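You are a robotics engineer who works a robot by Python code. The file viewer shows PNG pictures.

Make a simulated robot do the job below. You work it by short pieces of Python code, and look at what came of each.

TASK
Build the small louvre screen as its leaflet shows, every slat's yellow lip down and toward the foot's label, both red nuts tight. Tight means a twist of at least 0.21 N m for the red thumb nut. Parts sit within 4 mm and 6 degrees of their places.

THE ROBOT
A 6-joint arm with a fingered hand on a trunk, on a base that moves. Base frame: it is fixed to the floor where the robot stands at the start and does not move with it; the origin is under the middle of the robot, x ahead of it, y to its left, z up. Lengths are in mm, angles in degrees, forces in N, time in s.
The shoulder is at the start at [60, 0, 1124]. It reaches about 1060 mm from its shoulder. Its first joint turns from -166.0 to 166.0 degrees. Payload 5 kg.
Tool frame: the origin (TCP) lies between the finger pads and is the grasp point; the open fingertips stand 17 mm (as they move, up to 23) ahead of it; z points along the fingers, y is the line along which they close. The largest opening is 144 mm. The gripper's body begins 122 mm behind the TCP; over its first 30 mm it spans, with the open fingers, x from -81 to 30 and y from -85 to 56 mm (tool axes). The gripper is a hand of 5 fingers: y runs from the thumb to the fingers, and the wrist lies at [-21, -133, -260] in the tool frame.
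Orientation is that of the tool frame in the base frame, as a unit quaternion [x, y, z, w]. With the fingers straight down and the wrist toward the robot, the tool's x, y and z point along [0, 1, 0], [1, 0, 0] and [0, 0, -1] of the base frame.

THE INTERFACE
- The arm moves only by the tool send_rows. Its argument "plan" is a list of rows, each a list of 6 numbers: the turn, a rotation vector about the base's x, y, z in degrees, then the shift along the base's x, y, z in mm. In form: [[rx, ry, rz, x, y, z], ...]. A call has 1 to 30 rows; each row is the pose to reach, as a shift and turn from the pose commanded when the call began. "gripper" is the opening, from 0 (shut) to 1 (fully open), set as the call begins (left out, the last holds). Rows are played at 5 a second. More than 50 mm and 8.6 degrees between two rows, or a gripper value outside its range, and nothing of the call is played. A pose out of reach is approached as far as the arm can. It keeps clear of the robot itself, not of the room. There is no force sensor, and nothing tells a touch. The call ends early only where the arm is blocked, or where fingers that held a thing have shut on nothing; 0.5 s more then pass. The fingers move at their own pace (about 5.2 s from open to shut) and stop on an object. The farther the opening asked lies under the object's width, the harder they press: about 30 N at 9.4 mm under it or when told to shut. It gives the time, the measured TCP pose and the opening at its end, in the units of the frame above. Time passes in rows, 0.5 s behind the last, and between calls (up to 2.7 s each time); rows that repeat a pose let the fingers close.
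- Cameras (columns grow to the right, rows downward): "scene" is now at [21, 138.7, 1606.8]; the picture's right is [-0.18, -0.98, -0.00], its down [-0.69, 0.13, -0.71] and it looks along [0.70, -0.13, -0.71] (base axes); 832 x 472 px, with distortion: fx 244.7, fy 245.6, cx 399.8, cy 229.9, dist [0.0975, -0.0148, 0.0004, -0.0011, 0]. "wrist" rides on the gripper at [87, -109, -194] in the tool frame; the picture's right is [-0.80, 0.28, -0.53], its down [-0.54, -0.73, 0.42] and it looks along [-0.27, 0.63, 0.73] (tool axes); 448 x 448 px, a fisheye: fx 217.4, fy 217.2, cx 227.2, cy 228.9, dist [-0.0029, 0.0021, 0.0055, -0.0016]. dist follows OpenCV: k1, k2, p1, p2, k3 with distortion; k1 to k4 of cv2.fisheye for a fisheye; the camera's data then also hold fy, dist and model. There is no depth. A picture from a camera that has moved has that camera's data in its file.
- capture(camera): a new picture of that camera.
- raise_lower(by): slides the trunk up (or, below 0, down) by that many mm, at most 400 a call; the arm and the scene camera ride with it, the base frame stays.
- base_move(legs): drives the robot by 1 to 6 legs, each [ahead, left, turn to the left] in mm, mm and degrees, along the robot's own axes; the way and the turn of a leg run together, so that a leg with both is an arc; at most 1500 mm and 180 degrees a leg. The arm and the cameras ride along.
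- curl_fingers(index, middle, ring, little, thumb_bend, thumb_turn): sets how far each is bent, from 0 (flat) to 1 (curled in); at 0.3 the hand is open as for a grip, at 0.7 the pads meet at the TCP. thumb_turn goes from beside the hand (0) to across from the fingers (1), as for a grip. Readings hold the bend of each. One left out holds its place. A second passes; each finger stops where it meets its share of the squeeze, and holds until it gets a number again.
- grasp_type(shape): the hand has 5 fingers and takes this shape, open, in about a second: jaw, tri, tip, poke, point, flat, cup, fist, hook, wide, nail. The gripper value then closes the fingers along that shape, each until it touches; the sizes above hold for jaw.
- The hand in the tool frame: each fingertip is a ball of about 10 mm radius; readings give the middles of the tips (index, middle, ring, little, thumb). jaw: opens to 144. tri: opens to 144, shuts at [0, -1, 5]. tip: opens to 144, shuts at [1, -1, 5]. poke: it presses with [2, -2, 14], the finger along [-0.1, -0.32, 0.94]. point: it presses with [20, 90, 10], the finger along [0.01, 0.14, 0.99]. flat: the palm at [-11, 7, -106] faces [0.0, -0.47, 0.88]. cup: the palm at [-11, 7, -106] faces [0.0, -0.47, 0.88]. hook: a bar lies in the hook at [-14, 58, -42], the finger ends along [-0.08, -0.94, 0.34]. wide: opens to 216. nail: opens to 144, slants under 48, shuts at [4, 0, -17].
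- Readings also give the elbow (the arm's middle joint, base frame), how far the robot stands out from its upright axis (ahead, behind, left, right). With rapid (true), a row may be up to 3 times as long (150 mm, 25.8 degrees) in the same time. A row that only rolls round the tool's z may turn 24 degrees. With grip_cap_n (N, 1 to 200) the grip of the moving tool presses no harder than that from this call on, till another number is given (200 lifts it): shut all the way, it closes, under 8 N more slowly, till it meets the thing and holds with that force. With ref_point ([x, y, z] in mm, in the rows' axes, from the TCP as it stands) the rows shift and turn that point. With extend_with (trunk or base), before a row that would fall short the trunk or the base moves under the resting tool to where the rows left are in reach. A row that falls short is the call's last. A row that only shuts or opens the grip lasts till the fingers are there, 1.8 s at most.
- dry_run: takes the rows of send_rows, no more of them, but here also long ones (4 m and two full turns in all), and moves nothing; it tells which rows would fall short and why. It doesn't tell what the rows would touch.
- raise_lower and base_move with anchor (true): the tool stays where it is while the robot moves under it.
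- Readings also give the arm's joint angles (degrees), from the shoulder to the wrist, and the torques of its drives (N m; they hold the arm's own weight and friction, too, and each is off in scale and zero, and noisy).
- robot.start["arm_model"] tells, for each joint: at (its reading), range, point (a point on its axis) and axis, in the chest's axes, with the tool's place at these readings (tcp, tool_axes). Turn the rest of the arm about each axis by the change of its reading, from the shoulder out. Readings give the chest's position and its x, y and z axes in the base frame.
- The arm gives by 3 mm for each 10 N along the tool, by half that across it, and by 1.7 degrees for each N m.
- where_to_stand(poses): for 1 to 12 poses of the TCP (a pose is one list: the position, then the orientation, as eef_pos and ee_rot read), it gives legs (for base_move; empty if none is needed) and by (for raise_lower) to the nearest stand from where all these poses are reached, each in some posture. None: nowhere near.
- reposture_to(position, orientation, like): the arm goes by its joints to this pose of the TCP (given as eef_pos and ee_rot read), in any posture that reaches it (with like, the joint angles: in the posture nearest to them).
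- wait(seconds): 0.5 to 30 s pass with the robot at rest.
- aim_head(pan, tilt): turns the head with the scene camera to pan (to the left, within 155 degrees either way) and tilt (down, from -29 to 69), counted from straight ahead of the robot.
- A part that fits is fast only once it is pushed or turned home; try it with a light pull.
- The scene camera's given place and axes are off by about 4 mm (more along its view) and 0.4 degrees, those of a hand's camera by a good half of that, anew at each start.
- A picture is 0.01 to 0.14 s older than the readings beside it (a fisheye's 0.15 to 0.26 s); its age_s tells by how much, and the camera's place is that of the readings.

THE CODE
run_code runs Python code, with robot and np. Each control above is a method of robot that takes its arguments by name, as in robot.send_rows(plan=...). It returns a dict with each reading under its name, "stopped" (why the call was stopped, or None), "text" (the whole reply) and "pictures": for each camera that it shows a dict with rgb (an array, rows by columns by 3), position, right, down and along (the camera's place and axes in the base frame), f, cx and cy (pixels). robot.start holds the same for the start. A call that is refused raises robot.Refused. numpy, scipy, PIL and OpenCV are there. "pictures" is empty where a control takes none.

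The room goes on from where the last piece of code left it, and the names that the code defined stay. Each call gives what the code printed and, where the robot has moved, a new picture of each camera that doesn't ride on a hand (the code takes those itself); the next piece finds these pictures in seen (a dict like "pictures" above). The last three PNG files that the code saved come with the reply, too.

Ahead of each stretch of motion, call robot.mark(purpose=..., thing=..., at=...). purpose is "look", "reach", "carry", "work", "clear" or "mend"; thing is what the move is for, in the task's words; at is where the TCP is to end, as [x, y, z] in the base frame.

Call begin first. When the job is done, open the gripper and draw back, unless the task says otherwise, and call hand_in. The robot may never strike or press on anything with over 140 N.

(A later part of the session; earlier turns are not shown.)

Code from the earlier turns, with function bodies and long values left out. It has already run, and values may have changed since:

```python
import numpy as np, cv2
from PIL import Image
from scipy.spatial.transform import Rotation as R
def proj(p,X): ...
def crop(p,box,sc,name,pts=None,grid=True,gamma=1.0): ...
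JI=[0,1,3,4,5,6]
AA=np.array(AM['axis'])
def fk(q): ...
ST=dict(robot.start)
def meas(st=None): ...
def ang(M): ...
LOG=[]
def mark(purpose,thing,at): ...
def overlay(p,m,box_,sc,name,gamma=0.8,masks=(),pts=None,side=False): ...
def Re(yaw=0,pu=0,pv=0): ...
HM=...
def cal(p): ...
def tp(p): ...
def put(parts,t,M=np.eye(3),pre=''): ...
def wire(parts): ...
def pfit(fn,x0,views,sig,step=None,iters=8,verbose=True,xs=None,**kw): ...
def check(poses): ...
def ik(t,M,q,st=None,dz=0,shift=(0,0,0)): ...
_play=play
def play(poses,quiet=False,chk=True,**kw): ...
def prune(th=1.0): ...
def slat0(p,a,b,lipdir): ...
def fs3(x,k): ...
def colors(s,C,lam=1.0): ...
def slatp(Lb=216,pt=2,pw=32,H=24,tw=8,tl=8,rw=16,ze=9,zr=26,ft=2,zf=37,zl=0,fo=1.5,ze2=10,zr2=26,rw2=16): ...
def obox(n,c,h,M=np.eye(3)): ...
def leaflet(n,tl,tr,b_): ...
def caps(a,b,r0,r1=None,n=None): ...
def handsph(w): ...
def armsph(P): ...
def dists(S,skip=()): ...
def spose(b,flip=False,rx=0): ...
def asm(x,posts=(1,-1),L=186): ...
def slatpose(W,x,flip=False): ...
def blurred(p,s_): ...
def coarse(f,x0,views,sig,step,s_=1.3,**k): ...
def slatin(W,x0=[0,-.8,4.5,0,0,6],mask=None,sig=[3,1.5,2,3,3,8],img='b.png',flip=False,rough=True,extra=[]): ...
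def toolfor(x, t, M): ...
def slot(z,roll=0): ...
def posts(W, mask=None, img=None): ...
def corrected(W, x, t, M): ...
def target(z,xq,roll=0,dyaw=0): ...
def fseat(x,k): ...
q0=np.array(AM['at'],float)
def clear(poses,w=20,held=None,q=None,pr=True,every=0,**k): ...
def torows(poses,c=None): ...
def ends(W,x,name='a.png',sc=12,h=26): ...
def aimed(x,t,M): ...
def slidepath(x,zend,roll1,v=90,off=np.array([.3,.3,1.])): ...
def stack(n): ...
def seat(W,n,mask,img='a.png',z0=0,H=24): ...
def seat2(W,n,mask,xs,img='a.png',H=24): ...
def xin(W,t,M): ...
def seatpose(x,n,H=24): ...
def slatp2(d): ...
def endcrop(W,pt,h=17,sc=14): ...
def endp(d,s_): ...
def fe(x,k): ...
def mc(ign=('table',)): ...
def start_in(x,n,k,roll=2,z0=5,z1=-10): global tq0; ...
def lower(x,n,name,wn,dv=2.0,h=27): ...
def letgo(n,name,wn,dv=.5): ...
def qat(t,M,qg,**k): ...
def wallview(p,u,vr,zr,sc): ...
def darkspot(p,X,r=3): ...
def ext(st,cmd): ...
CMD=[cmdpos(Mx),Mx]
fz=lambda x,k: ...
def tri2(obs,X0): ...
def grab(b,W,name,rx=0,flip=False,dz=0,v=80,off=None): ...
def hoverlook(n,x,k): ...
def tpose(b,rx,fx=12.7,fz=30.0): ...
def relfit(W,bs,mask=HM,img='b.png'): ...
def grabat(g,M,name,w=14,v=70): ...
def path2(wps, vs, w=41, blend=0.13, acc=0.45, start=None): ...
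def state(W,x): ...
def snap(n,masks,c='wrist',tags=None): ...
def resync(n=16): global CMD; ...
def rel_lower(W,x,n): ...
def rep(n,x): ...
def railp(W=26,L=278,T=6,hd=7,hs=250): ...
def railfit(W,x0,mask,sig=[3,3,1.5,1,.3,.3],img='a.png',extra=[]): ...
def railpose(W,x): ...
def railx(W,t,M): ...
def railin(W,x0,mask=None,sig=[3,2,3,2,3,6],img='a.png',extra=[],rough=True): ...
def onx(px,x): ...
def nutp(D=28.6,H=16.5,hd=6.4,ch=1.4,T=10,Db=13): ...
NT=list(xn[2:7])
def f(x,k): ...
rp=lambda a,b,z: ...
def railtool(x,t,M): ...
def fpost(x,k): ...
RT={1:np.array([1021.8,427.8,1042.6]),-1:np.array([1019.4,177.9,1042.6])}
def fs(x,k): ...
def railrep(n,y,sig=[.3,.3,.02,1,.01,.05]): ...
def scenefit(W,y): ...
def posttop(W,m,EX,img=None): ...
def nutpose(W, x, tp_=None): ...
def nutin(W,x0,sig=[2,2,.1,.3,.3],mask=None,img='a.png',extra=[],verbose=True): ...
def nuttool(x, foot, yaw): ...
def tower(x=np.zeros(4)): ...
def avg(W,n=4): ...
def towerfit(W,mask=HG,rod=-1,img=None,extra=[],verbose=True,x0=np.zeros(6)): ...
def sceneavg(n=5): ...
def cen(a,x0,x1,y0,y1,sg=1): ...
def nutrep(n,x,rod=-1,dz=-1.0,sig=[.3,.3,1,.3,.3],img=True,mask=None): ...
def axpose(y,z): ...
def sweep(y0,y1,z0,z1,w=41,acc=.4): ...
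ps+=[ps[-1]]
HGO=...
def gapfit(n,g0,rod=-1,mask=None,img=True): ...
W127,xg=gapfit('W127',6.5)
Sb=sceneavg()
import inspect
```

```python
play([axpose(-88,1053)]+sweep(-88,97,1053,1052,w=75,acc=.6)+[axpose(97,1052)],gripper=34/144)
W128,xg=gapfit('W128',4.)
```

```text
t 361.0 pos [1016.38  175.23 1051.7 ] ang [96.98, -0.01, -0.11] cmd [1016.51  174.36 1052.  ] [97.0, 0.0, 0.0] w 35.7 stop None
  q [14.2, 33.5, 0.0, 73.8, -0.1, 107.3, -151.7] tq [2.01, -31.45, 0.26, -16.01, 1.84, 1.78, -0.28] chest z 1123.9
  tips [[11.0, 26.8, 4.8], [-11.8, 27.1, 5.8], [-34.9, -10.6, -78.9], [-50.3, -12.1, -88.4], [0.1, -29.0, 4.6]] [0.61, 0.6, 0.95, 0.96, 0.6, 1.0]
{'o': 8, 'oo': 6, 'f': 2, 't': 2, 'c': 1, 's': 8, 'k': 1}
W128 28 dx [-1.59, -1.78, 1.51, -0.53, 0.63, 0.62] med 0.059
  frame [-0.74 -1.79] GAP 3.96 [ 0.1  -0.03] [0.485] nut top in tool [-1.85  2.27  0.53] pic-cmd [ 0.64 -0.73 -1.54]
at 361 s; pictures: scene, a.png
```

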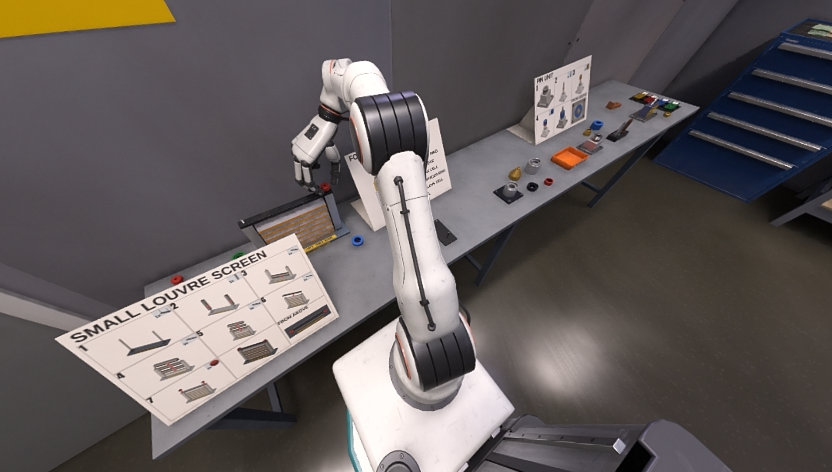

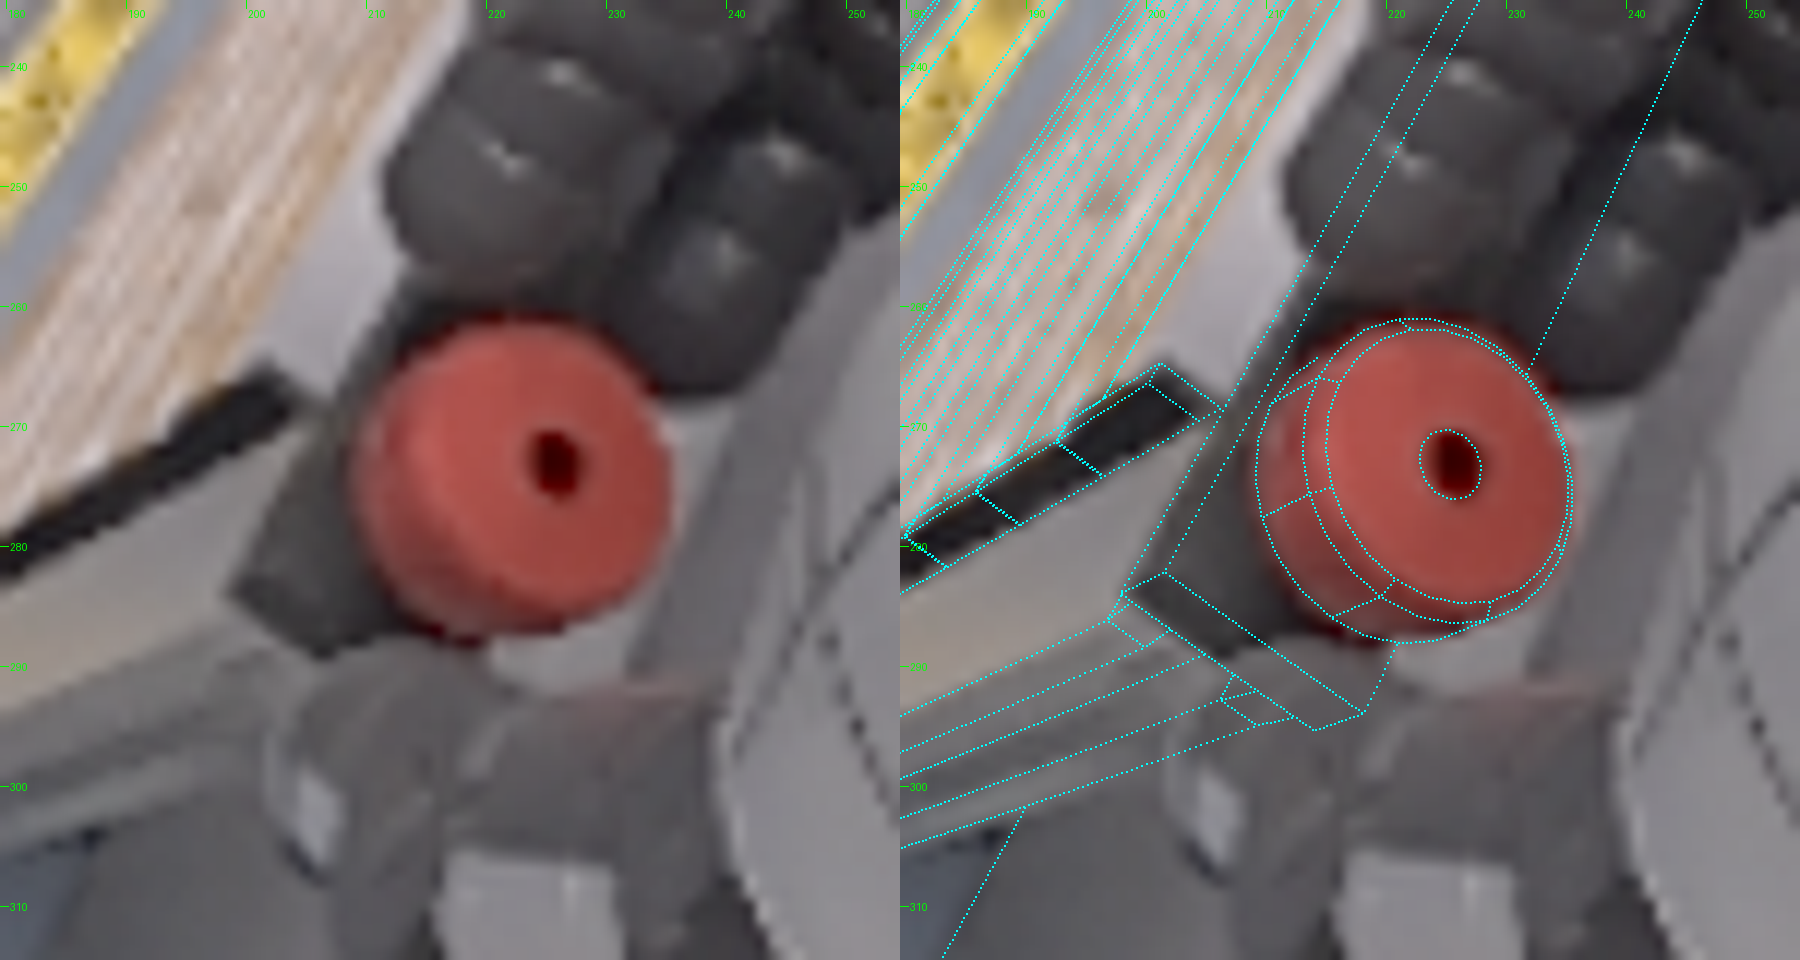

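```python
def stroke(z0,z1,zb,capn=14,y0=97,y1=-88):
    play([axpose(y0,z0)]*2,gripper=0,grip_cap_n=capn)
    play(sweep(y0,y1,z0,z1,w=60,acc=.5))
def back(z1,zb,y0=97,y1=-88):
    play([axpose(y1,z1)]+sweep(y1,y0,z1,zb,w=75,acc=.6)+[axpose(y0,zb)],gripper=34/144)
mark('work','first red nut',axpose(-88,1051)[0])
stroke(1052,1051,None)
```

```text
t 362.9 pos [1015.97  175.22 1051.2 ] ang [96.98, 0.01, 0.11] cmd [1016.51  174.36 1052.  ] [97.0, 0.0, 0.0] w 22.6 stop None
  q [14.3, 33.6, 0.0, 73.7, -0.2, 107.3, -151.6] tq [1.7, -32.31, 0.45, -17.13, 2.19, 1.66, -0.26] chest z 1123.9
  tips [[11.6, 18.4, 5.7], [-12.8, 22.7, 4.5], [-35.4, -9.4, -89.9], [-51.7, -10.5, -96.3], [-0.5, -18.6, 3.0]] [0.66, 0.63, 1.0, 1.0, 0.64, 1.0]
t 367.1 pos [1021.78  180.2  1050.9 ] ang [-88.33, -0.31, 0.27] cmd [1020.61  178.77 1051.  ] [-88.0, 0.0, 0.0] w 20.1 stop None
  q [-11.6, 22.2, 0.0, 90.9, -65.2, 92.0, 84.4] tq [3.44, -28.28, 0.27, -14.05, -2.77, 1.01, -0.57] chest z 1124.1
  tips [[11.6, 18.4, 5.7], [-12.7, 21.8, 4.9], [-35.8, -6.1, -93.0], [-52.5, -8.8, -100.2], [1.3, -18.8, 4.0]] [0.66, 0.64, 1.0, 1.0, 0.65, 1.0]
at 367 s; pictures: scene
```

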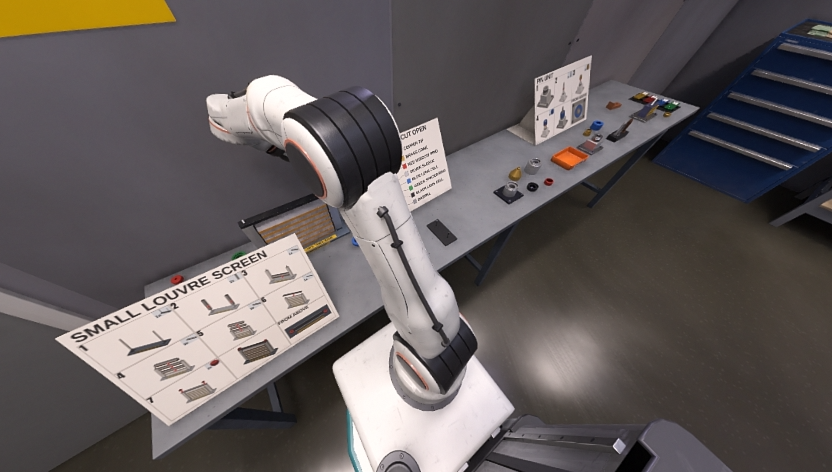

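```python
back(1051,1051)
W129,xg=gapfit('W129',3.)
```

```text
t 372.3 pos [1015.61  175.02 1049.2 ] ang [97.09, 0.12, 0.11] cmd [1016.51  174.36 1051.  ] [97.0, 0.0, 0.0] w 33.6 stop None
  q [14.1, 33.6, 0.0, 73.9, -0.2, 107.0, -151.6] tq [1.67, -31.47, 0.48, -16.22, 1.86, 1.75, -0.2] chest z 1123.9
  tips [[10.9, 27.4, 6.2], [-12.0, 26.4, 4.9], [-34.7, -9.9, -79.0], [-50.6, -12.4, -87.4], [-0.6, -28.9, 4.7]] [0.61, 0.61, 0.95, 0.96, 0.61, 1.0]
{'o': 8, 'oo': 6, 'f': 2, 't': 2, 'c': 1, 's': 7, 'k': 1}
W129 27 dx [-1.51, -1.25, 1.15, -0.41, 0.5, 0.51] med 0.057
  frame [-0.95 -0.75] GAP 4.24 [0.02 0.01] [0.459] nut top in tool [-2.43  2.52 -1.02] pic-cmd [-0.18  0.03 -1.79]
at 372 s; pictures: scene, a.png
```

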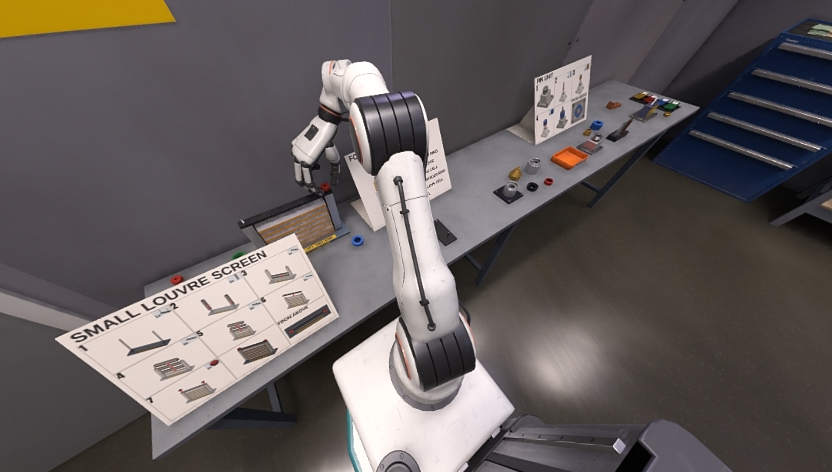

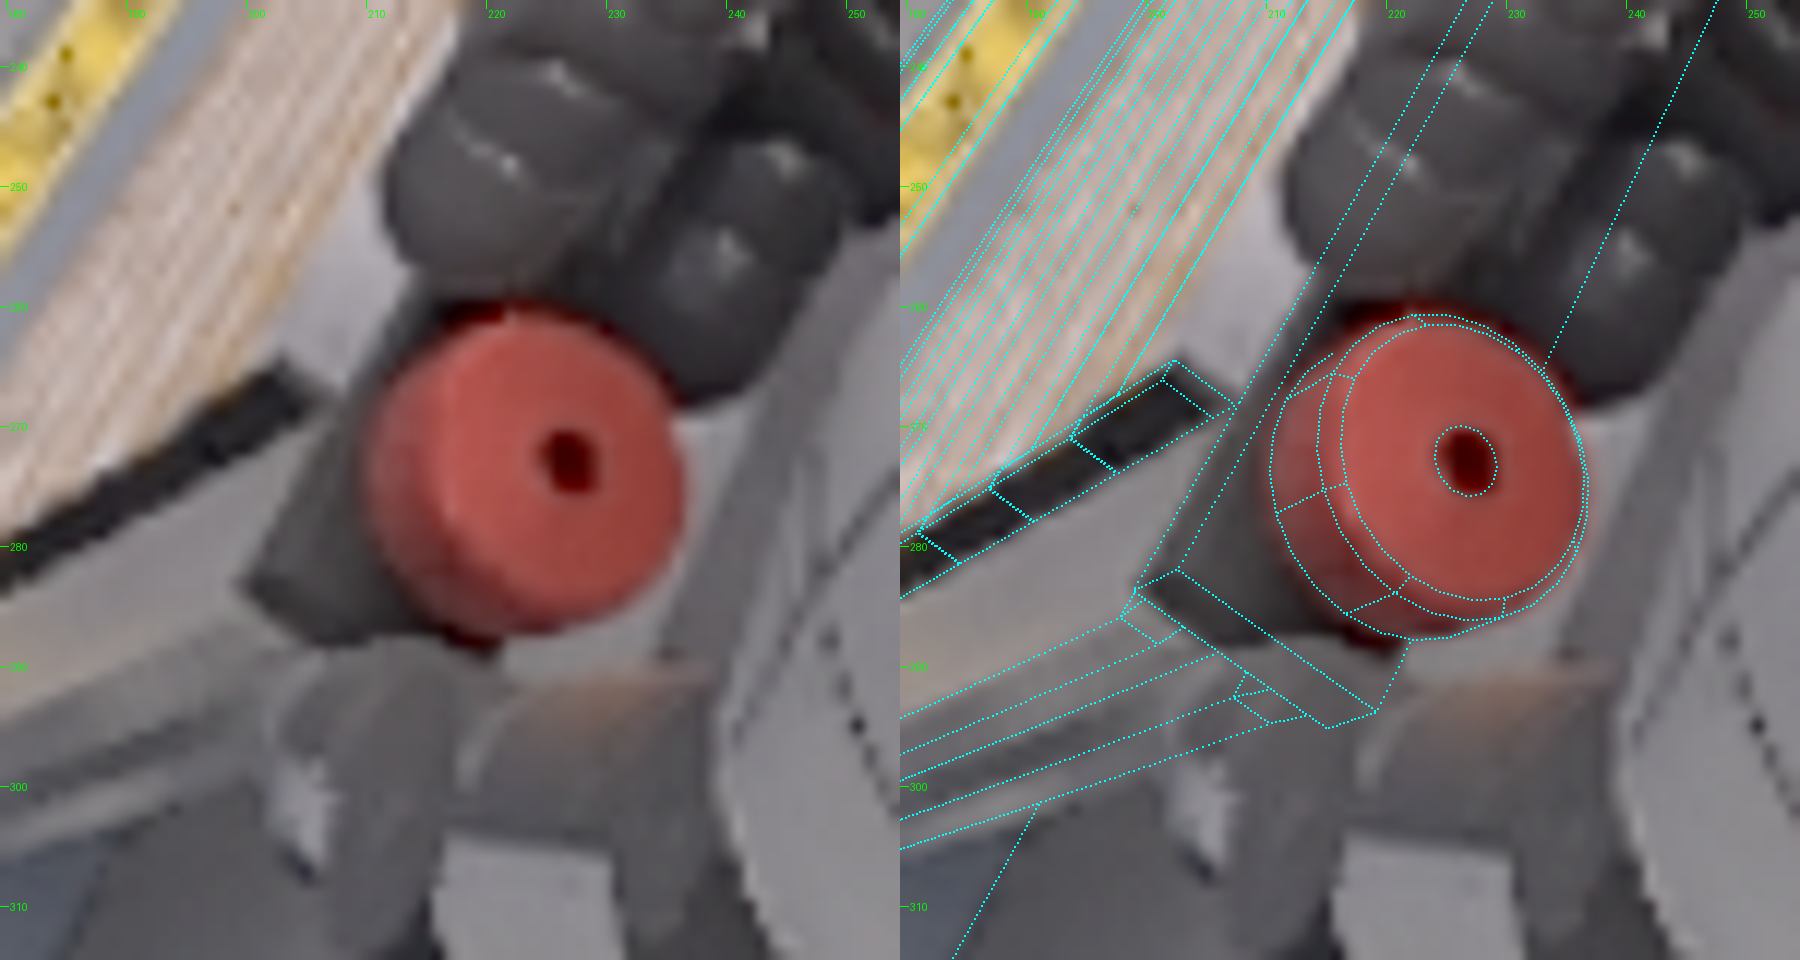

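```python
print(HGO)
from scipy import ndimage as ndi, optimize as opt
def reg(A,B,mask,x0=(0,0),sc=False):
    yy,xx=np.nonzero(mask); A_=ndi.gaussian_filter(A.astype(float),.6); B_=ndi.gaussian_filter(B.astype(float),.6); a=A_[yy,xx]
    def r(p):
        b=ndi.map_coordinates(B_,[yy+p[1],xx+p[0]],order=3); G=np.c_[b,np.ones_like(b)]; return G@np.linalg.lstsq(G,a,rcond=None)[0]-a
    s=opt.least_squares(r,x0,loss='soft_l1',f_scale=4,diff_step=None); return s.x,np.sqrt(np.mean(s.fun**2))
def pm(poly):
    m=np.zeros((448,448),np.uint8); cv2.fillPoly(m,[np.array(poly,np.int32)],1); return m>0
lum=lambda W: W['rgb'].astype(float)@[.299,.587,.114]
mh=pm([(221,268),(231,268),(231,279),(221,279)])
mr=pm([(190,262),(206,260),(207,270),(206,284),(209,290),(203,291),(194,290),(190,276)])
mo=pm([(232,271),(239,271),(237,284),(226,290),(222,290),(222,284),(230,280)])
for n,W in(('127',W127),('129',W129)):
    a=reg(lum(W128),lum(W),mh); b=reg(lum(W128),lum(W),mr); c=reg(lum(W128),lum(W),mo)
    top=np.r_[RT[-1][:2],1050.]; rl=np.r_[RT[-1][:2]+[-12,0],1022]
    pa=(proj(cal(W),top)-proj(cal(W128),top))-(proj(cal(W),rl)-proj(cal(W128),rl))
    dz=proj(cal(W),top+[0,0,1])-proj(cal(W),top)
    print(n,'hole',a,'rail',b,'rim',c,'par',pa,'px/mm',dz,'dz hole',((a[0]-b[0]-pa)@dz/(dz@dz)).round(2),'rim',((c[0]-b[0]-pa)@dz/(dz@dz)).round(2))
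ims=[cv2.resize(W['rgb'][245:305,190:250].astype(np.uint8),None,fx=10,fy=10,interpolation=cv2.INTER_CUBIC) for W in(W127,W128,W129)]
Image.fromarray(np.hstack(ims)).save('a.png')
```

```text
[[(200, 300), (201, 292), (206, 287.5), (216, 287), (222, 289), (238, 287.5), (241, 272), (234, 271), (227, 265), (226, 258), (218, 260), (211, 257), (209, 250), (215, 238), (219, 226), (246, 197), (283, 177), (300, 165), (448, 240), (448, 400), (345, 295), (330, 291), (290, 318), (266, 331), (255, 333), (240, 330), (226, 324), (206, 317)]]
127 hole (array([-0.48,  0.4 ]), np.float64(2.094799693442274)) rail (array([-0.09,  0.77]), np.float64(6.964027645611888)) rim (array([0.12, 0.3 ]), np.float64(7.764774617314698)) par [-0.44  0.3 ] px/mm [ 0.49 -0.24] dz hole 0.61 rim 1.68
129 hole (array([ 1.12, -0.24]), np.float64(1.664067796233402)) rail (array([ 1.15, -0.29]), np.float64(5.4371075838773155)) rim (array([ 1.44, -0.06]), np.float64(5.31347263204816)) par [0.07 0.13] px/mm [ 0.5  -0.24] dz hole -0.09 rim 0.29
at 372 s; pictures: a.png
```

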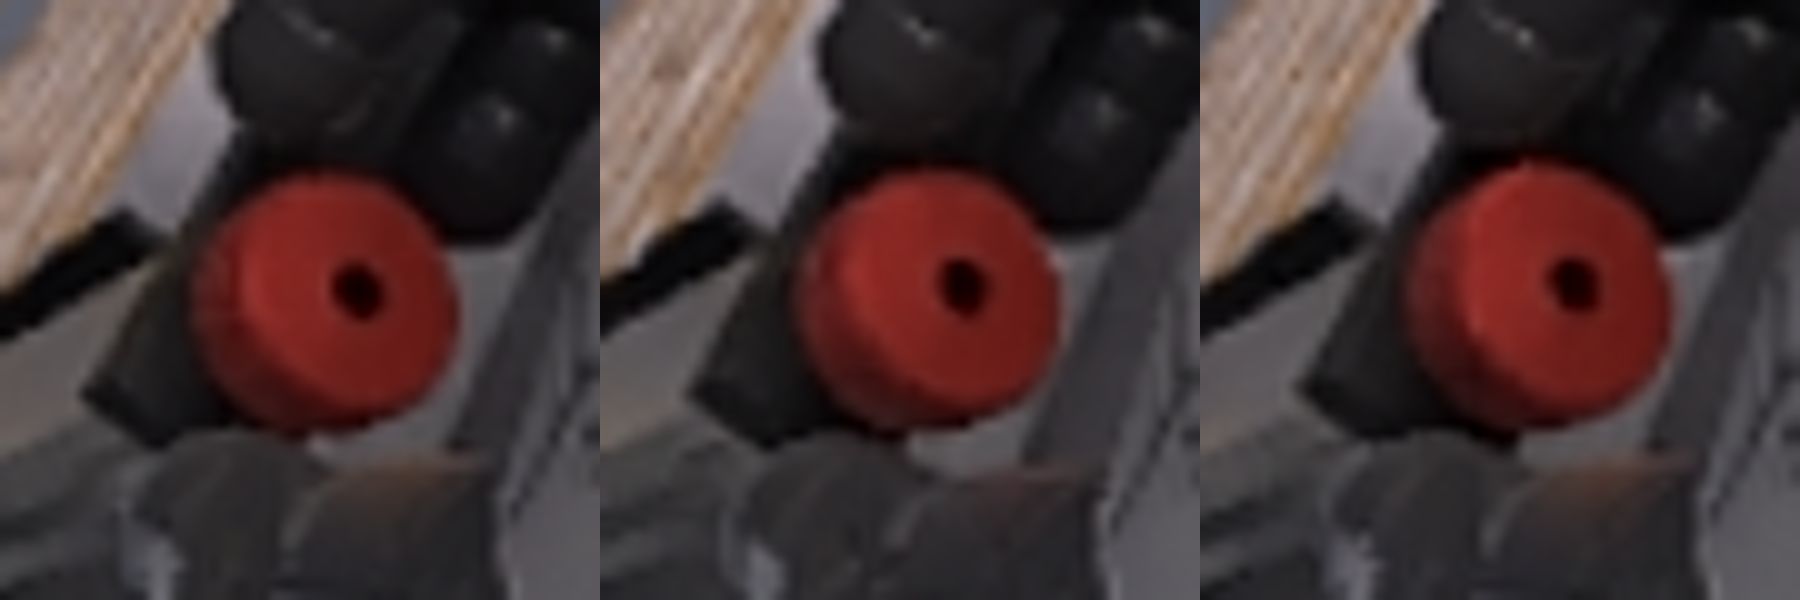

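```python
r=robot.capture(camera='wrist'); print([k for k in r]); print(r['text'][:1500])
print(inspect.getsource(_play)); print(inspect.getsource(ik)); 
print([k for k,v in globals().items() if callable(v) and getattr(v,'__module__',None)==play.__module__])
```

```text
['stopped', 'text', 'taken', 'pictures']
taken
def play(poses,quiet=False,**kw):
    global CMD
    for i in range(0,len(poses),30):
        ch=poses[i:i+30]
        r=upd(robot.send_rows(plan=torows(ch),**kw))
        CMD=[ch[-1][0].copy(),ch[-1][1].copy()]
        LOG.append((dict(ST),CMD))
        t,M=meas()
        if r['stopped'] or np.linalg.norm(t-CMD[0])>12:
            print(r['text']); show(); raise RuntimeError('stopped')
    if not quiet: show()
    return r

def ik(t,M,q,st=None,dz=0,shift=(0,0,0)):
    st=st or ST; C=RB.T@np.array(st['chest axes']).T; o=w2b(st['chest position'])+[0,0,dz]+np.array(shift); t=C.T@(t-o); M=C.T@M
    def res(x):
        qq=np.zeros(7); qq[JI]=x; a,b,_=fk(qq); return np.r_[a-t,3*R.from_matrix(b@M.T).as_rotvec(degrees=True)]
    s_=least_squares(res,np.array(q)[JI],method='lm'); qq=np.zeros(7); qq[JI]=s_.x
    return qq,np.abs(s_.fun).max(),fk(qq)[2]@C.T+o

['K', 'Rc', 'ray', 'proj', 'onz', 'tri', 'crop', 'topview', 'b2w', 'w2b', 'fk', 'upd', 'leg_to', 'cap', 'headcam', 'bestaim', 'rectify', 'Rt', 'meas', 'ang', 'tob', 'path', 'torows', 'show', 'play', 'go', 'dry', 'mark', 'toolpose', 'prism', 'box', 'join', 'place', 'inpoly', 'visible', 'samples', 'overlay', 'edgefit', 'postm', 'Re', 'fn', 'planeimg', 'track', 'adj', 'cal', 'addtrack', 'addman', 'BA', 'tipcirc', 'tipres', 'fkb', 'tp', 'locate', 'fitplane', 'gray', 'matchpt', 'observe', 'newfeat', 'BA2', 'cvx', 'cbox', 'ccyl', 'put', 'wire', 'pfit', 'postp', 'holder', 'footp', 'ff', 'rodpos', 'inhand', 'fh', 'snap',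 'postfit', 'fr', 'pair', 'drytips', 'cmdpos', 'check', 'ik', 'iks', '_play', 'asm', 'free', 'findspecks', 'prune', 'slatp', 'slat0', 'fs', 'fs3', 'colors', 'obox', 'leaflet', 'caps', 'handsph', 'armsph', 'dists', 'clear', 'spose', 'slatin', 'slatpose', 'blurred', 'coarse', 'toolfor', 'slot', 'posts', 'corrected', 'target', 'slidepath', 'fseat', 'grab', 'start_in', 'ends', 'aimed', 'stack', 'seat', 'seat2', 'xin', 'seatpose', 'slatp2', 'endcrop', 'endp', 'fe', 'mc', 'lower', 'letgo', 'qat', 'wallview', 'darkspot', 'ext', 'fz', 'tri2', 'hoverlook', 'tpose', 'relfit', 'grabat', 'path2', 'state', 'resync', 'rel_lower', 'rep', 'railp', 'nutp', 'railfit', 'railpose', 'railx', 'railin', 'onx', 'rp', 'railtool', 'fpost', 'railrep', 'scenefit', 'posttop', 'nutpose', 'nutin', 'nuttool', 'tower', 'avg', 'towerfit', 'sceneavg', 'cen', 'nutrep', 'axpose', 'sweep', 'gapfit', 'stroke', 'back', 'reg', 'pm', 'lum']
at 372 s; pictures: none, as the robot has not moved
```

```python
for s,c in LOG[-14:]:
    print(s['time_s'],c[0].round(1),np.round(ang(c[1]),1),np.round(ang(meas(s)[1]),2),s['width'],s['joint torques'])
def JT(s):
    q=np.array(s['joint angles'],float); t0,M0,_=fk(q); p0=t0+M0@np.array([-2.1,2.4,7]); J=[]
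    for j in JI:
        d=q.copy(); d[j]+=.01; t,M,_=fk(d); p=t+M@np.array([-2.1,2.4,7]); J.append(np.r_[(p-p0)/1000,R.from_matrix(M@M0.T).as_rotvec()]/np.radians(.01))
    return np.array(J)
np.set_printoptions(precision=3,suppress=True)
for k in(-1,-2):
    J=JT(LOG[k][0]); print(J); print(np.linalg.inv(J)[5])
np.set_printoptions(precision=2,suppress=True)
```

```text
331.1 [ 787.1 -357.5  855.3] [0. 0. 0.] [ 0.3  -0.16  0.02] 20.2 [1.2, -35.34, 0.27, -16.15, 1.57, 0.99, -0.2]
336.0 [1017.7  175.6 1083.9] [97.  0.  0.] [97.2  -0.22  0.13] 19.6 [2.06, -31.81, 0.14, -16.36, 2.12, 1.64, -0.27]
337.4 [1015.9  173.8 1063.9] [97.  0.  0.] [97.09 -0.22  0.13] 19.6 [2.68, -32.24, 0.78, -16.26, 2.02, 1.63, -0.31]
338.5 [1016.3  174.4 1058.9] [97.  0.  0.] [96.98 -0.22  0.13] 19.8 [1.57, -29.51, 0.32, -15.3, 1.88, 1.41, -0.36]
341.6 [1016.5  180.1 1058.5] [0. 0. 0.] [ 0.05 -0.12  0.34] 19.5 [0.59, -22.99, -0.02, -18.05, 0.25, -1.34, -0.3]
342.3 [1016.1  179.5 1056. ] [0. 0. 0.] [ 0.14 -0.3   0.2 ] 19.5 [1.89, -21.31, 0.69, -17.32, 0.0, -1.24, -0.29]
345.5 [1020.7  180.2 1055. ] [-85.   0.   0.] [-84.98  -0.1    0.12] 19.3 [0.02, -27.21, 0.18, -16.72, -1.59, -0.34, -0.29]
349.9 [1016.5  174.4 1054. ] [97.  0.  0.] [96.98 -0.22  0.13] 33.0 [2.37, -32.19, 0.77, -16.08, 1.9, 1.71, -0.25]
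351.6 [1016.5  174.4 1054. ] [97.  0.  0.] [96.98 -0.33  0.14] 20.5 [2.53, -32.06, 0.38, -16.84, 2.03, 1.46, -0.35]
355.9 [1020.6  178.8 1053. ] [-88.   0.   0.] [-88.21  -0.19   0.37] 19.9 [3.7, -28.79, 0.29, -15.49, -3.1, 1.09, -0.52]
361.0 [1016.5  174.4 1052. ] [97.  0.  0.] [96.98 -0.01 -0.11] 35.7 [2.01, -31.45, 0.26, -16.01, 1.84, 1.78, -0.28]
362.9 [1016.5  174.4 1052. ] [97.  0.  0.] [96.98  0.01  0.11] 22.6 [1.7, -32.31, 0.45, -17.13, 2.19, 1.66, -0.26]
367.1 [1020.6  178.8 1051. ] [-88.   0.   0.] [-88.33  -0.31   0.27] 20.1 [3.44, -28.28, 0.27, -14.05, -2.77, 1.01, -0.57]
372.3 [1016.5  174.4 1051. ] [97.  0.  0.] [97.09  0.12  0.11] 33.6 [1.67, -31.47, 0.48, -16.22, 1.86, 1.75, -0.2]
[[-0.023 -0.576  0.001  0.    -0.001 -1.   ]
 [-0.078  0.019 -0.564  0.244  0.97  -0.001]
 [-0.343  0.086 -0.336  0.244  0.97  -0.001]
 [ 0.102  0.259  0.112  0.925 -0.233 -0.3  ]
 [-0.174  0.186  0.114  0.673  0.724 -0.154]
 [-0.054  0.008  0.011 -0.078  0.593 -0.802]]
[-0.106  0.366 -0.574 -0.687  0.901 -1.03 ]
[[-0.023 -0.577  0.001  0.    -0.001 -1.   ]
 [-0.077 -0.017 -0.56  -0.201  0.98  -0.001]
 [-0.383 -0.079 -0.39  -0.201  0.98  -0.001]
 [-0.103  0.23  -0.128  0.901  0.184 -0.392]
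 [-0.228 -0.003 -0.02   0.076  0.385 -0.92 ]
 [ 0.053 -0.013  0.012  0.026 -0.606 -0.795]]
[-0.004 -0.378  0.542  0.12  -0.9   -0.271]
at 372 s; pictures: none, as the robot has not moved
```

```python
def frames(q):
    Rr=np.eye(3); ax=[]; Rs=[]
    for j in JI:
        ax.append(Rr@AA[j]); Rr=Rr@R.from_rotvec(AA[j]/np.linalg.norm(AA[j])*np.radians(q[j]-q0[j])).as_matrix(); Rs.append(Rr)
    return ax,Rs
def gfeat(q,i):
    ax,Rs=frames(q); return np.r_[1,np.concatenate([np.cross([0,0,1.],ax[i])@Rs[k] for k in range(i,6)])]
print(len(LOG))
QL=np.array([s['joint angles'] for s,c in LOG]); TL=np.array([s['joint torques'] for s,c in LOG])
GM=[]
for i,j in enumerate(JI):
    A=np.array([gfeat(q,i) for q in QL]); dq=np.r_[0,np.diff(QL[:,j])]; A2=np.c_[A,np.tanh(dq/1.)]; y=TL[:,j]; w=np.ones(len(y)); w[-11:]=0; w[[-1,-4,-7]]=1; w0=w.copy()
    for it in range(30):
        x=np.linalg.solve((A2.T*w)@A2+1e-4*np.eye(A2.shape[1]),(A2.T*w)@y); r_=y-A2@x; sg=1.48*np.median(abs(r_)); w=w0/(1+(r_/(2*sg))**2)**2
    GM.append(x); print(j,'sig',round(sg,3),'fric',round(x[-1],3),'b',round(x[0],2),'last',r_[-14:].round(2))
```

```text
143
0 sig 0.454 fric -0.146 b 1.81 last [-0.59  0.06  0.86 -0.3  -1.37  0.09 -1.95  0.66  0.68  1.73  0.3  -0.14  1.47 -0.04]
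1 sig 0.685 fric -0.049 b -0.36 last [-0.73  0.07 -0.29  2.44 -0.59  1.12  0.24 -0.21 -0.14 -1.02  0.48 -0.39 -0.51  0.49]
3 sig 0.55 fric -0.148 b -7.3 last [-0.55  0.14  0.34  1.17  0.91  1.5  -0.37  0.12 -0.48  1.06  0.18 -0.81  2.46 -0.05]
4 sig 0.125 fric 0.024 b -0.2 last [-0.01  0.17  0.06 -0.07  0.11 -0.13  0.89 -0.06  0.09 -0.61 -0.11  0.27 -0.29 -0.07]
5 sig 0.131 fric 0.043 b -0.02 last [ 0.06 -0.1  -0.03 -0.27  0.74  0.81  0.09 -0.03 -0.24  1.57  0.05 -0.02  1.48  0.03]
6 sig 0.063 fric 0.011 b -0.34 last [ 0.05  0.   -0.05 -0.1  -0.05 -0.03 -0.04  0.02 -0.09 -0.27 -0.01 -0.   -0.32  0.07]
at 372 s; pictures: none, as the robot has not moved
```

```python
SGT=np.array([.4,.6,.45,.11,.11,.05])
def tres(s): 
    q=np.array(s['joint angles']); return np.array([s['joint torques'][j]-gfeat(q,i)@GM[i][:-1] for i,j in enumerate(JI)])
def wrench(s,r_=None,pr=(20,20,20,.15,.15,1.)):
    r_=tres(s) if r_ is None else r_; J=JT(s)/SGT[:,None]; H=np.linalg.inv(J.T@J+np.diag(1/np.array(pr)**2)); x=H@J.T@(r_/SGT)
    return x,np.sqrt(np.diag(H)),(J@x-r_/SGT)
for s,c in LOG[-13:]:
    x,e,rs=wrench(s); print(s['time_s'],c[0].round(1),round(ang(c[1])[0]),s['width'],'F',x[:3].round(1),'M',x[3:].round(2),'+-',e.round(2),rs.round(1))
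```

```text
336.0 [1017.7  175.6 1083.9] 97 19.6 F [ 0.4  0.1 -0.4] M [ 0.07 -0.03 -0.06] +- [0.75 0.52 0.73 0.12 0.15 0.1 ] [-0.6  0.1 -0.6 -0.3  0.   0.1]
337.4 [1015.9  173.8 1063.9] 97 19.6 F [ 0.2 -0.7  0.3] M [ 0.13 -0.05 -0.02] +- [0.74 0.52 0.73 0.12 0.15 0.1 ] [-1.   0.2 -1.  -0.6 -0.   0.3]
338.5 [1016.3  174.4 1058.9] 97 19.8 F [ 0.5  0.8 -3.7] M [ 0.08 -0.    0.03] +- [0.74 0.51 0.73 0.12 0.15 0.1 ] [-0.6 -0.6  0.1 -0.2 -0.2  0.2]
341.6 [1016.5  180.1 1058.5] 0 19.5 F [-3.1  1.8  1.2] M [-0.03 -0.    0.12] +- [0.91 0.57 0.92 0.14 0.15 0.12] [ 0.3  0.1 -0.1  0.3  0.  -0.1]
342.3 [1016.1  179.5 1056. ] 0 19.5 F [-2.9  0.1 -1. ] M [ 0.01  0.03 -0.02] +- [0.91 0.57 0.93 0.14 0.15 0.12] [-0.  -0.5  0.7  0.1 -0.3  0. ]
345.5 [1020.7  180.2 1055. ] -85 19.3 F [-0.4  3.4 -0.1] M [ 0.02  0.02 -0.05] +- [0.69 0.54 0.79 0.13 0.15 0.09] [-0.2 -0.2  0.4 -0.1 -0.1  0.1]
349.9 [1016.5  174.4 1054. ] 97 33.0 F [-0.3 -0.5  0.2] M [ 0.06 -0.03 -0.03] +- [0.73 0.51 0.73 0.12 0.15 0.1 ] [-0.5  0.2 -0.6 -0.3  0.   0.1]
351.6 [1016.5  174.4 1054. ] 97 20.5 F [ 1.2 -0.7  0.4] M [ 0.09 -0.02 -0.  ] +- [0.73 0.51 0.73 0.12 0.15 0.1 ] [-0.7 -0.3 -0.2 -0.3 -0.1  0.2]
355.9 [1020.6  178.8 1053. ] -88 19.9 F [-6.6 -3.2  3.9] M [-0.06  0.04 -0.04] +- [0.69 0.54 0.78 0.13 0.15 0.09] [ 0.4 -1.1  0.8  0.4 -0.4  0.1]
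361.0 [1016.5  174.4 1052. ] 97 35.7 F [-0.7 -0.1 -0.4] M [ 0.05 -0.    0.05] +- [0.73 0.51 0.74 0.12 0.15 0.1 ] [-0.4 -0.3  0.  -0.1 -0.1  0.1]
362.9 [1016.5  174.4 1052. ] 97 22.6 F [1.1 0.2 0.9] M [-0.01  0.02 -0.05] +- [0.73 0.51 0.74 0.12 0.15 0.1 ] [ 0.1 -0.3  0.3  0.1 -0.1 -0. ]
367.1 [1020.6  178.8 1051. ] -88 20.1 F [-6.6 -2.9  1.7] M [-0.05 -0.02  0.05] +- [0.69 0.54 0.78 0.13 0.15 0.09] [ 0.5  0.1 -0.5  0.3 -0.  -0.1]
372.3 [1016.5  174.4 1051. ] 97 33.6 F [-0.4  0.2 -0.4] M [-0.02  0.02 -0.03] +- [0.73 0.51 0.74 0.12 0.15 0.1 ] [ 0.2 -0.3  0.4  0.1 -0.1 -0.1]
at 372 s; pictures: none, as the robot has not moved
```

```python
def wr(s=None):
    x,e,rs=wrench(s or ST); print('   F',x[:3].round(1),'M',x[3:].round(2),'res',rs.round(1)); return x
CY={97:[1018.2,177.0],0:[1019.2,177.3],-88:[1020.0,177.0]}
mark('work','first red nut',axpose(-88,1049)[0])
stroke(1051,1049,None); wr(LOG[-2][0]); wr()
W130=snap('W130',HM); avg(W130,3); crop(W130,(170,220,280,330),9,'a.png') if False else Image.fromarray(cv2.resize(W130['rgb'][215:335,165:285],None,fx=8,fy=8,interpolation=cv2.INTER_CUBIC)).save('a.png')
```

```text
t 374.0 pos [1015.35  174.44 1048.9 ] ang [96.98, 0.24, 0.21] cmd [1016.41  174.36 1051.  ] [97.0, 0.0, 0.0] w 18.5 stop None
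  q [14.2, 33.7, 0.0, 73.7, -0.3, 107.3, -151.5] tq [1.55, -32.18, 0.38, -17.29, 2.15, 1.47, -0.32] chest z 1123.9
  tips [[11.7, 18.0, 4.9], [-12.7, 21.8, 6.2], [-34.4, -9.2, -88.5], [-51.1, -10.0, -97.1], [0.0, -18.7, 4.0]] [0.66, 0.63, 1.0, 1.0, 0.65, 1.0]
t 378.2 pos [1024.43  179.97 1048.4 ] ang [-88.09, -0.09, 0.24] cmd [1022.01  179.47 1049.  ] [-88.0, 0.0, 0.0] w 16.8 stop None
  q [-11.5, 22.5, 0.0, 90.7, -64.9, 91.5, 84.4] tq [3.55, -27.72, 0.06, -16.12, -3.22, -0.06, -0.27] chest z 1124.3
  tips [[12.4, 15.4, 4.7], [-12.7, 21.8, 6.2], [-35.6, -6.4, -93.2], [-53.8, -8.0, -99.2], [-0.7, -20.2, 3.7]] [0.67, 0.64, 1.0, 1.0, 0.66, 1.0]
   F [1.8 0.2 0.5] M [-0.04  0.02 -0.01] res [ 0.3 -0.2  0.5  0.2 -0.1 -0.1]
   F [-1.3 -3.2  0.8] M [-0.06  0.02 -0.03] res [ 0.4 -0.8  0.5  0.3 -0.3  0. ]
{'s': 1}
W130 1 dx [0.13, -1.18, 0.63, 0.26, 0.02, -0.01] med 0.039
at 378 s; pictures: scene, a.png
```

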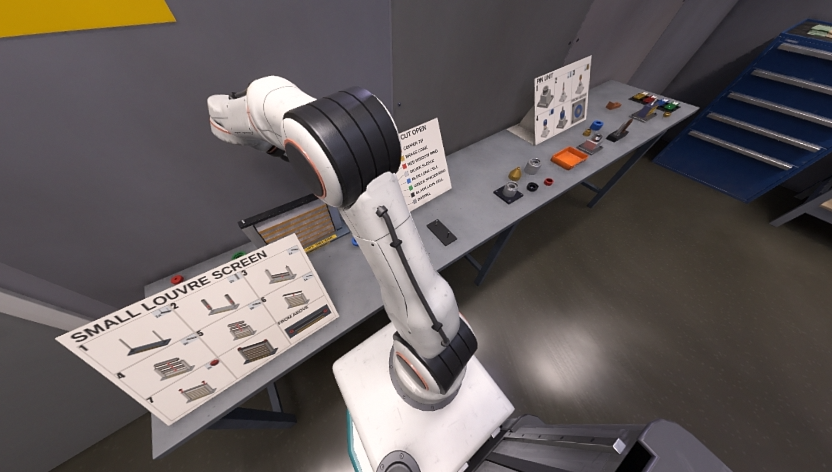

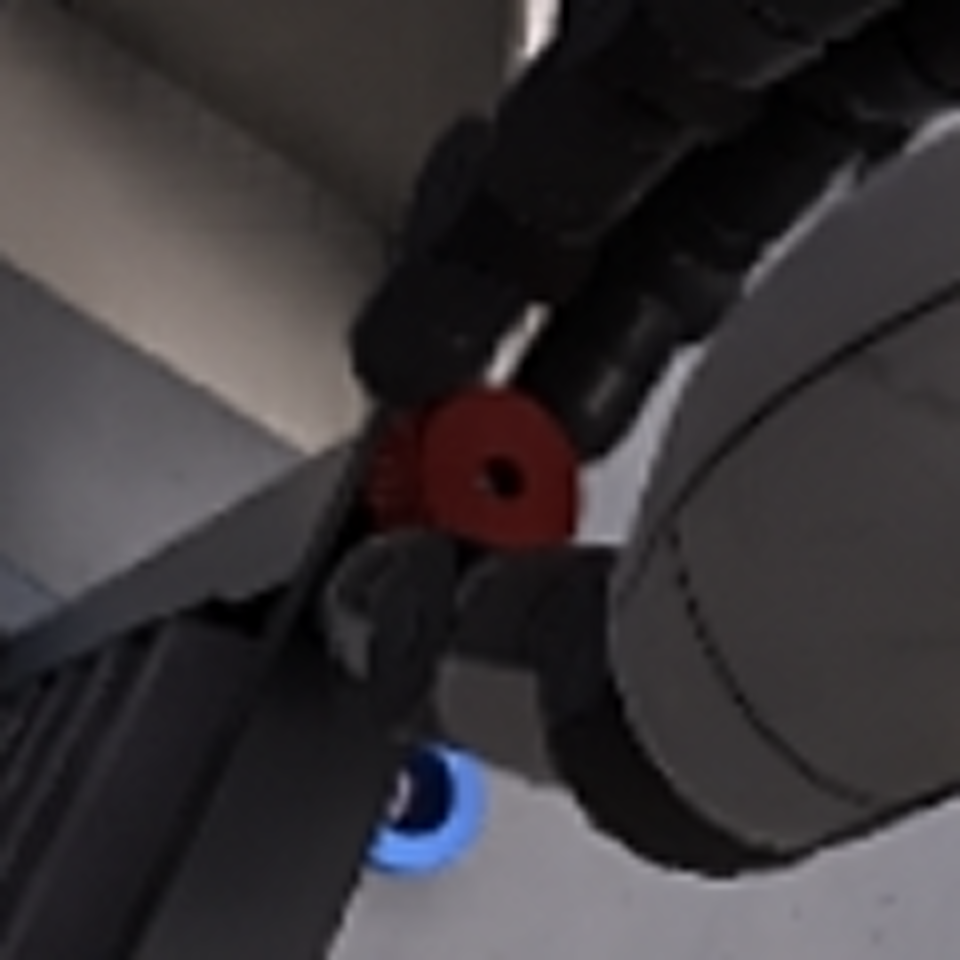

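```python
back(1049,1051)
W131,xg=gapfit('W131',3.)
def dzrel(A,W,rod=-1):
    a=reg(lum(A),lum(W),mh); b=reg(lum(A),lum(W),mr); c=reg(lum(A),lum(W),mo)
    top=np.r_[RT[rod][:2],1050.]; rl=np.r_[RT[rod][:2]+[-12,0],1022]
    pa=(proj(cal(W),top)-proj(cal(A),top))-(proj(cal(W),rl)-proj(cal(A),rl)); dz=proj(cal(W),top+[0,0,1])-proj(cal(W),top)
    print('hole',a[0],'rail',b[0],'rim',c[0],'par',pa,'dz hole',((a[0]-b[0]-pa)@dz/(dz@dz)).round(2),'rim',((c[0]-b[0]-pa)@dz/(dz@dz)).round(2))
dzrel(W128,W131); dzrel(W129,W131)
```

```text
t 383.4 pos [1016.65  173.85 1050.7 ] ang [96.98, 0.0, 0.0] cmd [1016.41  174.36 1051.  ] [97.0, 0.0, 0.0] w 34.2 stop None
  q [14.3, 33.6, 0.0, 73.8, -0.2, 107.3, -151.8] tq [1.96, -31.4, 0.43, -16.26, 1.88, 1.74, -0.22] chest z 1124.0
  tips [[13.3, 27.2, 4.7], [-13.4, 26.9, 4.5], [-34.8, -10.2, -78.9], [-51.3, -12.1, -88.4], [-0.1, -28.5, 4.5]] [0.61, 0.61, 0.95, 0.96, 0.61, 1.0]
{'o': 8, 'oo': 6, 'f': 2, 't': 2, 'c': 1, 's': 7, 'k': 1}
W131 27 dx [0.34, -0.97, 1.25, -0.21, 0.37, -0.04] med 0.058
  frame [-0.73 -1.46] GAP 3.35 [ 0.05 -0.04] [0.456] nut top in tool [-2.3   2.47  0.32] pic-cmd [ 0.31 -0.69 -1.35]
hole [ 0.5  -0.05] rail [ 0.8  -0.13] rim [0.71 0.08] par [-0.01  0.11] dz hole -0.43 rim -0.2
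hole [-0.6   0.17] rail [-0.35  0.15] rim [-0.48  0.15] par [-0.08 -0.01] dz hole -0.3 rim -0.1
at 383 s; pictures: scene, a.png
```

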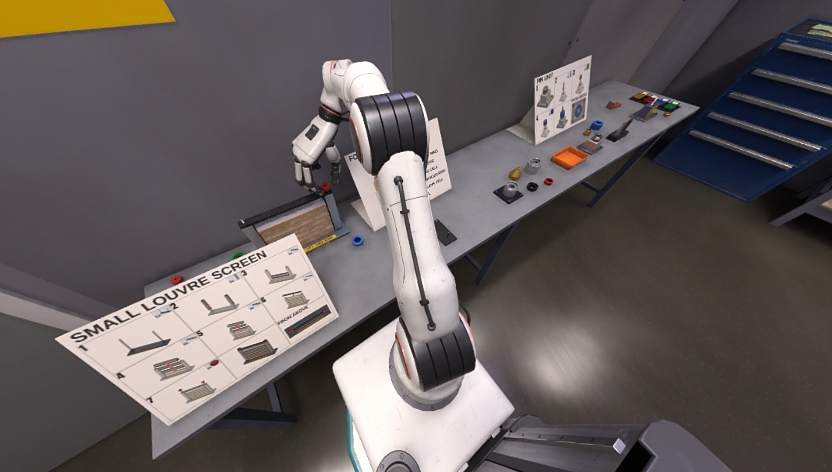

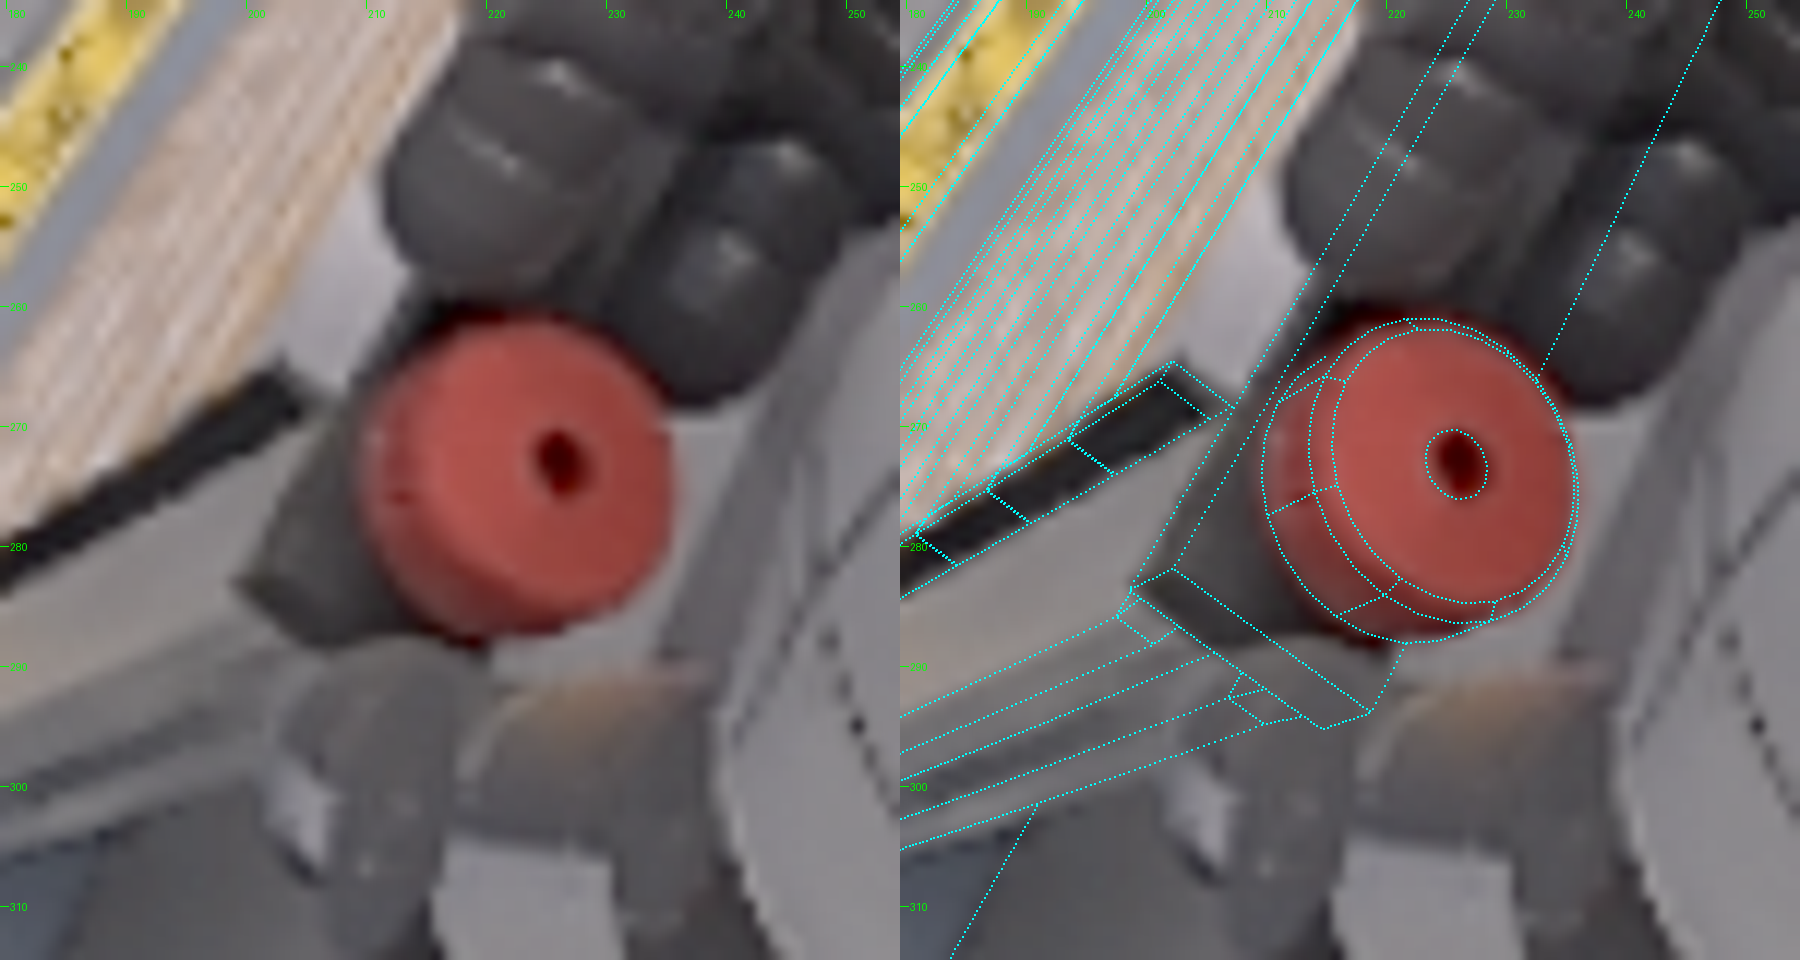

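```python
CY={97:[1018.1,177.0],0:[1019.2,177.4],-88:[1020.2,177.5]}
nW=132
def cycle(z,n,capn=14,rod=-1,ref=None):
    global nW,Wl,xg
    for k in range(n):
        play([axpose(97,z)]*2,quiet=True,gripper=0,grip_cap_n=capn); print('shut',ST['width'],np.array(ST['fingertips'])[[0,1,4]].tolist()); wr()
        play(sweep(97,-90,z,z-1.8,w=65,acc=.5),quiet=True); print('end ',ST['width'],np.array(ST['fingertips'])[[0,1,4]].tolist(),ang(meas()[1]).round(2)); x=wr()
        if x[5]<-.16 or np.linalg.norm(x[:3])>7: print('STOP'); return
        play([axpose(-90,z-1.8)]+sweep(-90,97,z-1.8,z-.3,w=75,acc=.6)+[axpose(97,z-.3)],quiet=True,gripper=34/144); z-=.3
        Wl,xg=gapfit('W%d'%nW,3.,rod=rod); nW+=1
        if ref is not None: dzrel(ref,Wl,rod)
mark('work','first red nut',axpose(-88,1049)[0])
cycle(1051,2,ref=W128)
```

```text
shut 18.5 [[11.6, 16.7, 6.4], [-12.7, 22.0, 5.9], [0.3, -19.8, 4.2]]
   F [ 0.8 -1.2  1.5] M [0.11 0.01 0.02] res [-0.8 -1.2  0.6 -0.2 -0.4  0.2]
end  18.2 [[12.8, 16.7, 5.1], [-11.7, 22.2, 5.7], [0.7, -19.2, 3.8]] [-90.17  -0.31   0.27]
   F [-2.2  1.3  1. ] M [ 0.04  0.07 -0.02] res [-0.4 -1.1  1.5 -0.2 -0.3  0.3]
{'o': 8, 'oo': 6, 'f': 2, 't': 2, 'c': 1, 's': 10, 'k': 1}
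W132 30 dx [0.71, -0.49, 1.85, -0.15, 0.08, -0.15] med 0.067
  frame [-1.19 -0.62] GAP 3.11 [ 0.04 -0.01] [0.46] nut top in tool [-1.95  3.16  2.3 ] pic-cmd [ 0.38 -0.47  0.69]
hole [-0.69 -0.27] rail [ 0.21 -0.26] rim [-0.42 -0.24] par [-0.17  0.22] dz hole -1.0 rim -0.59
shut 21.1 [[11.9, 18.3, 6.0], [-11.8, 23.0, 4.2], [0.0, -19.2, 3.6]]
   F [ 1.6 -0.5  0.8] M [ 0.05 -0.   -0.04] res [-0.4 -0.4  0.1 -0.1 -0.1  0.1]
end  20.9 [[12.5, 16.7, 4.4], [-12.8, 21.7, 4.7], [-0.4, -20.2, 4.6]] [-90.17  -0.33   0.16]
   F [-3.7 -2.3 -0.4] M [ 0.04  0.06 -0.05] res [-0.4 -0.8  1.2 -0.2 -0.2  0.2]
{'o': 8, 'oo': 6, 'f': 2, 't': 2, 'c': 1, 's': 8, 'k': 1}
W133 28 dx [-2.09, -1.5, 1.23, -0.02, 0.2, -0.07] med 0.056
  frame [-0.74 -1.41] GAP 2.34 [0.08 0.03] [0.471] nut top in tool [-1.69  2.75  0.83] pic-cmd [ 1.08 -0.78 -1.27]
hole [-0.25 -0.41] rail [ 0.69 -0.51] rim [ 0.18 -0.3 ] par [0.03 0.05] dz hole -1.57 rim -0.97
at 406 s; pictures: scene, a.png
```

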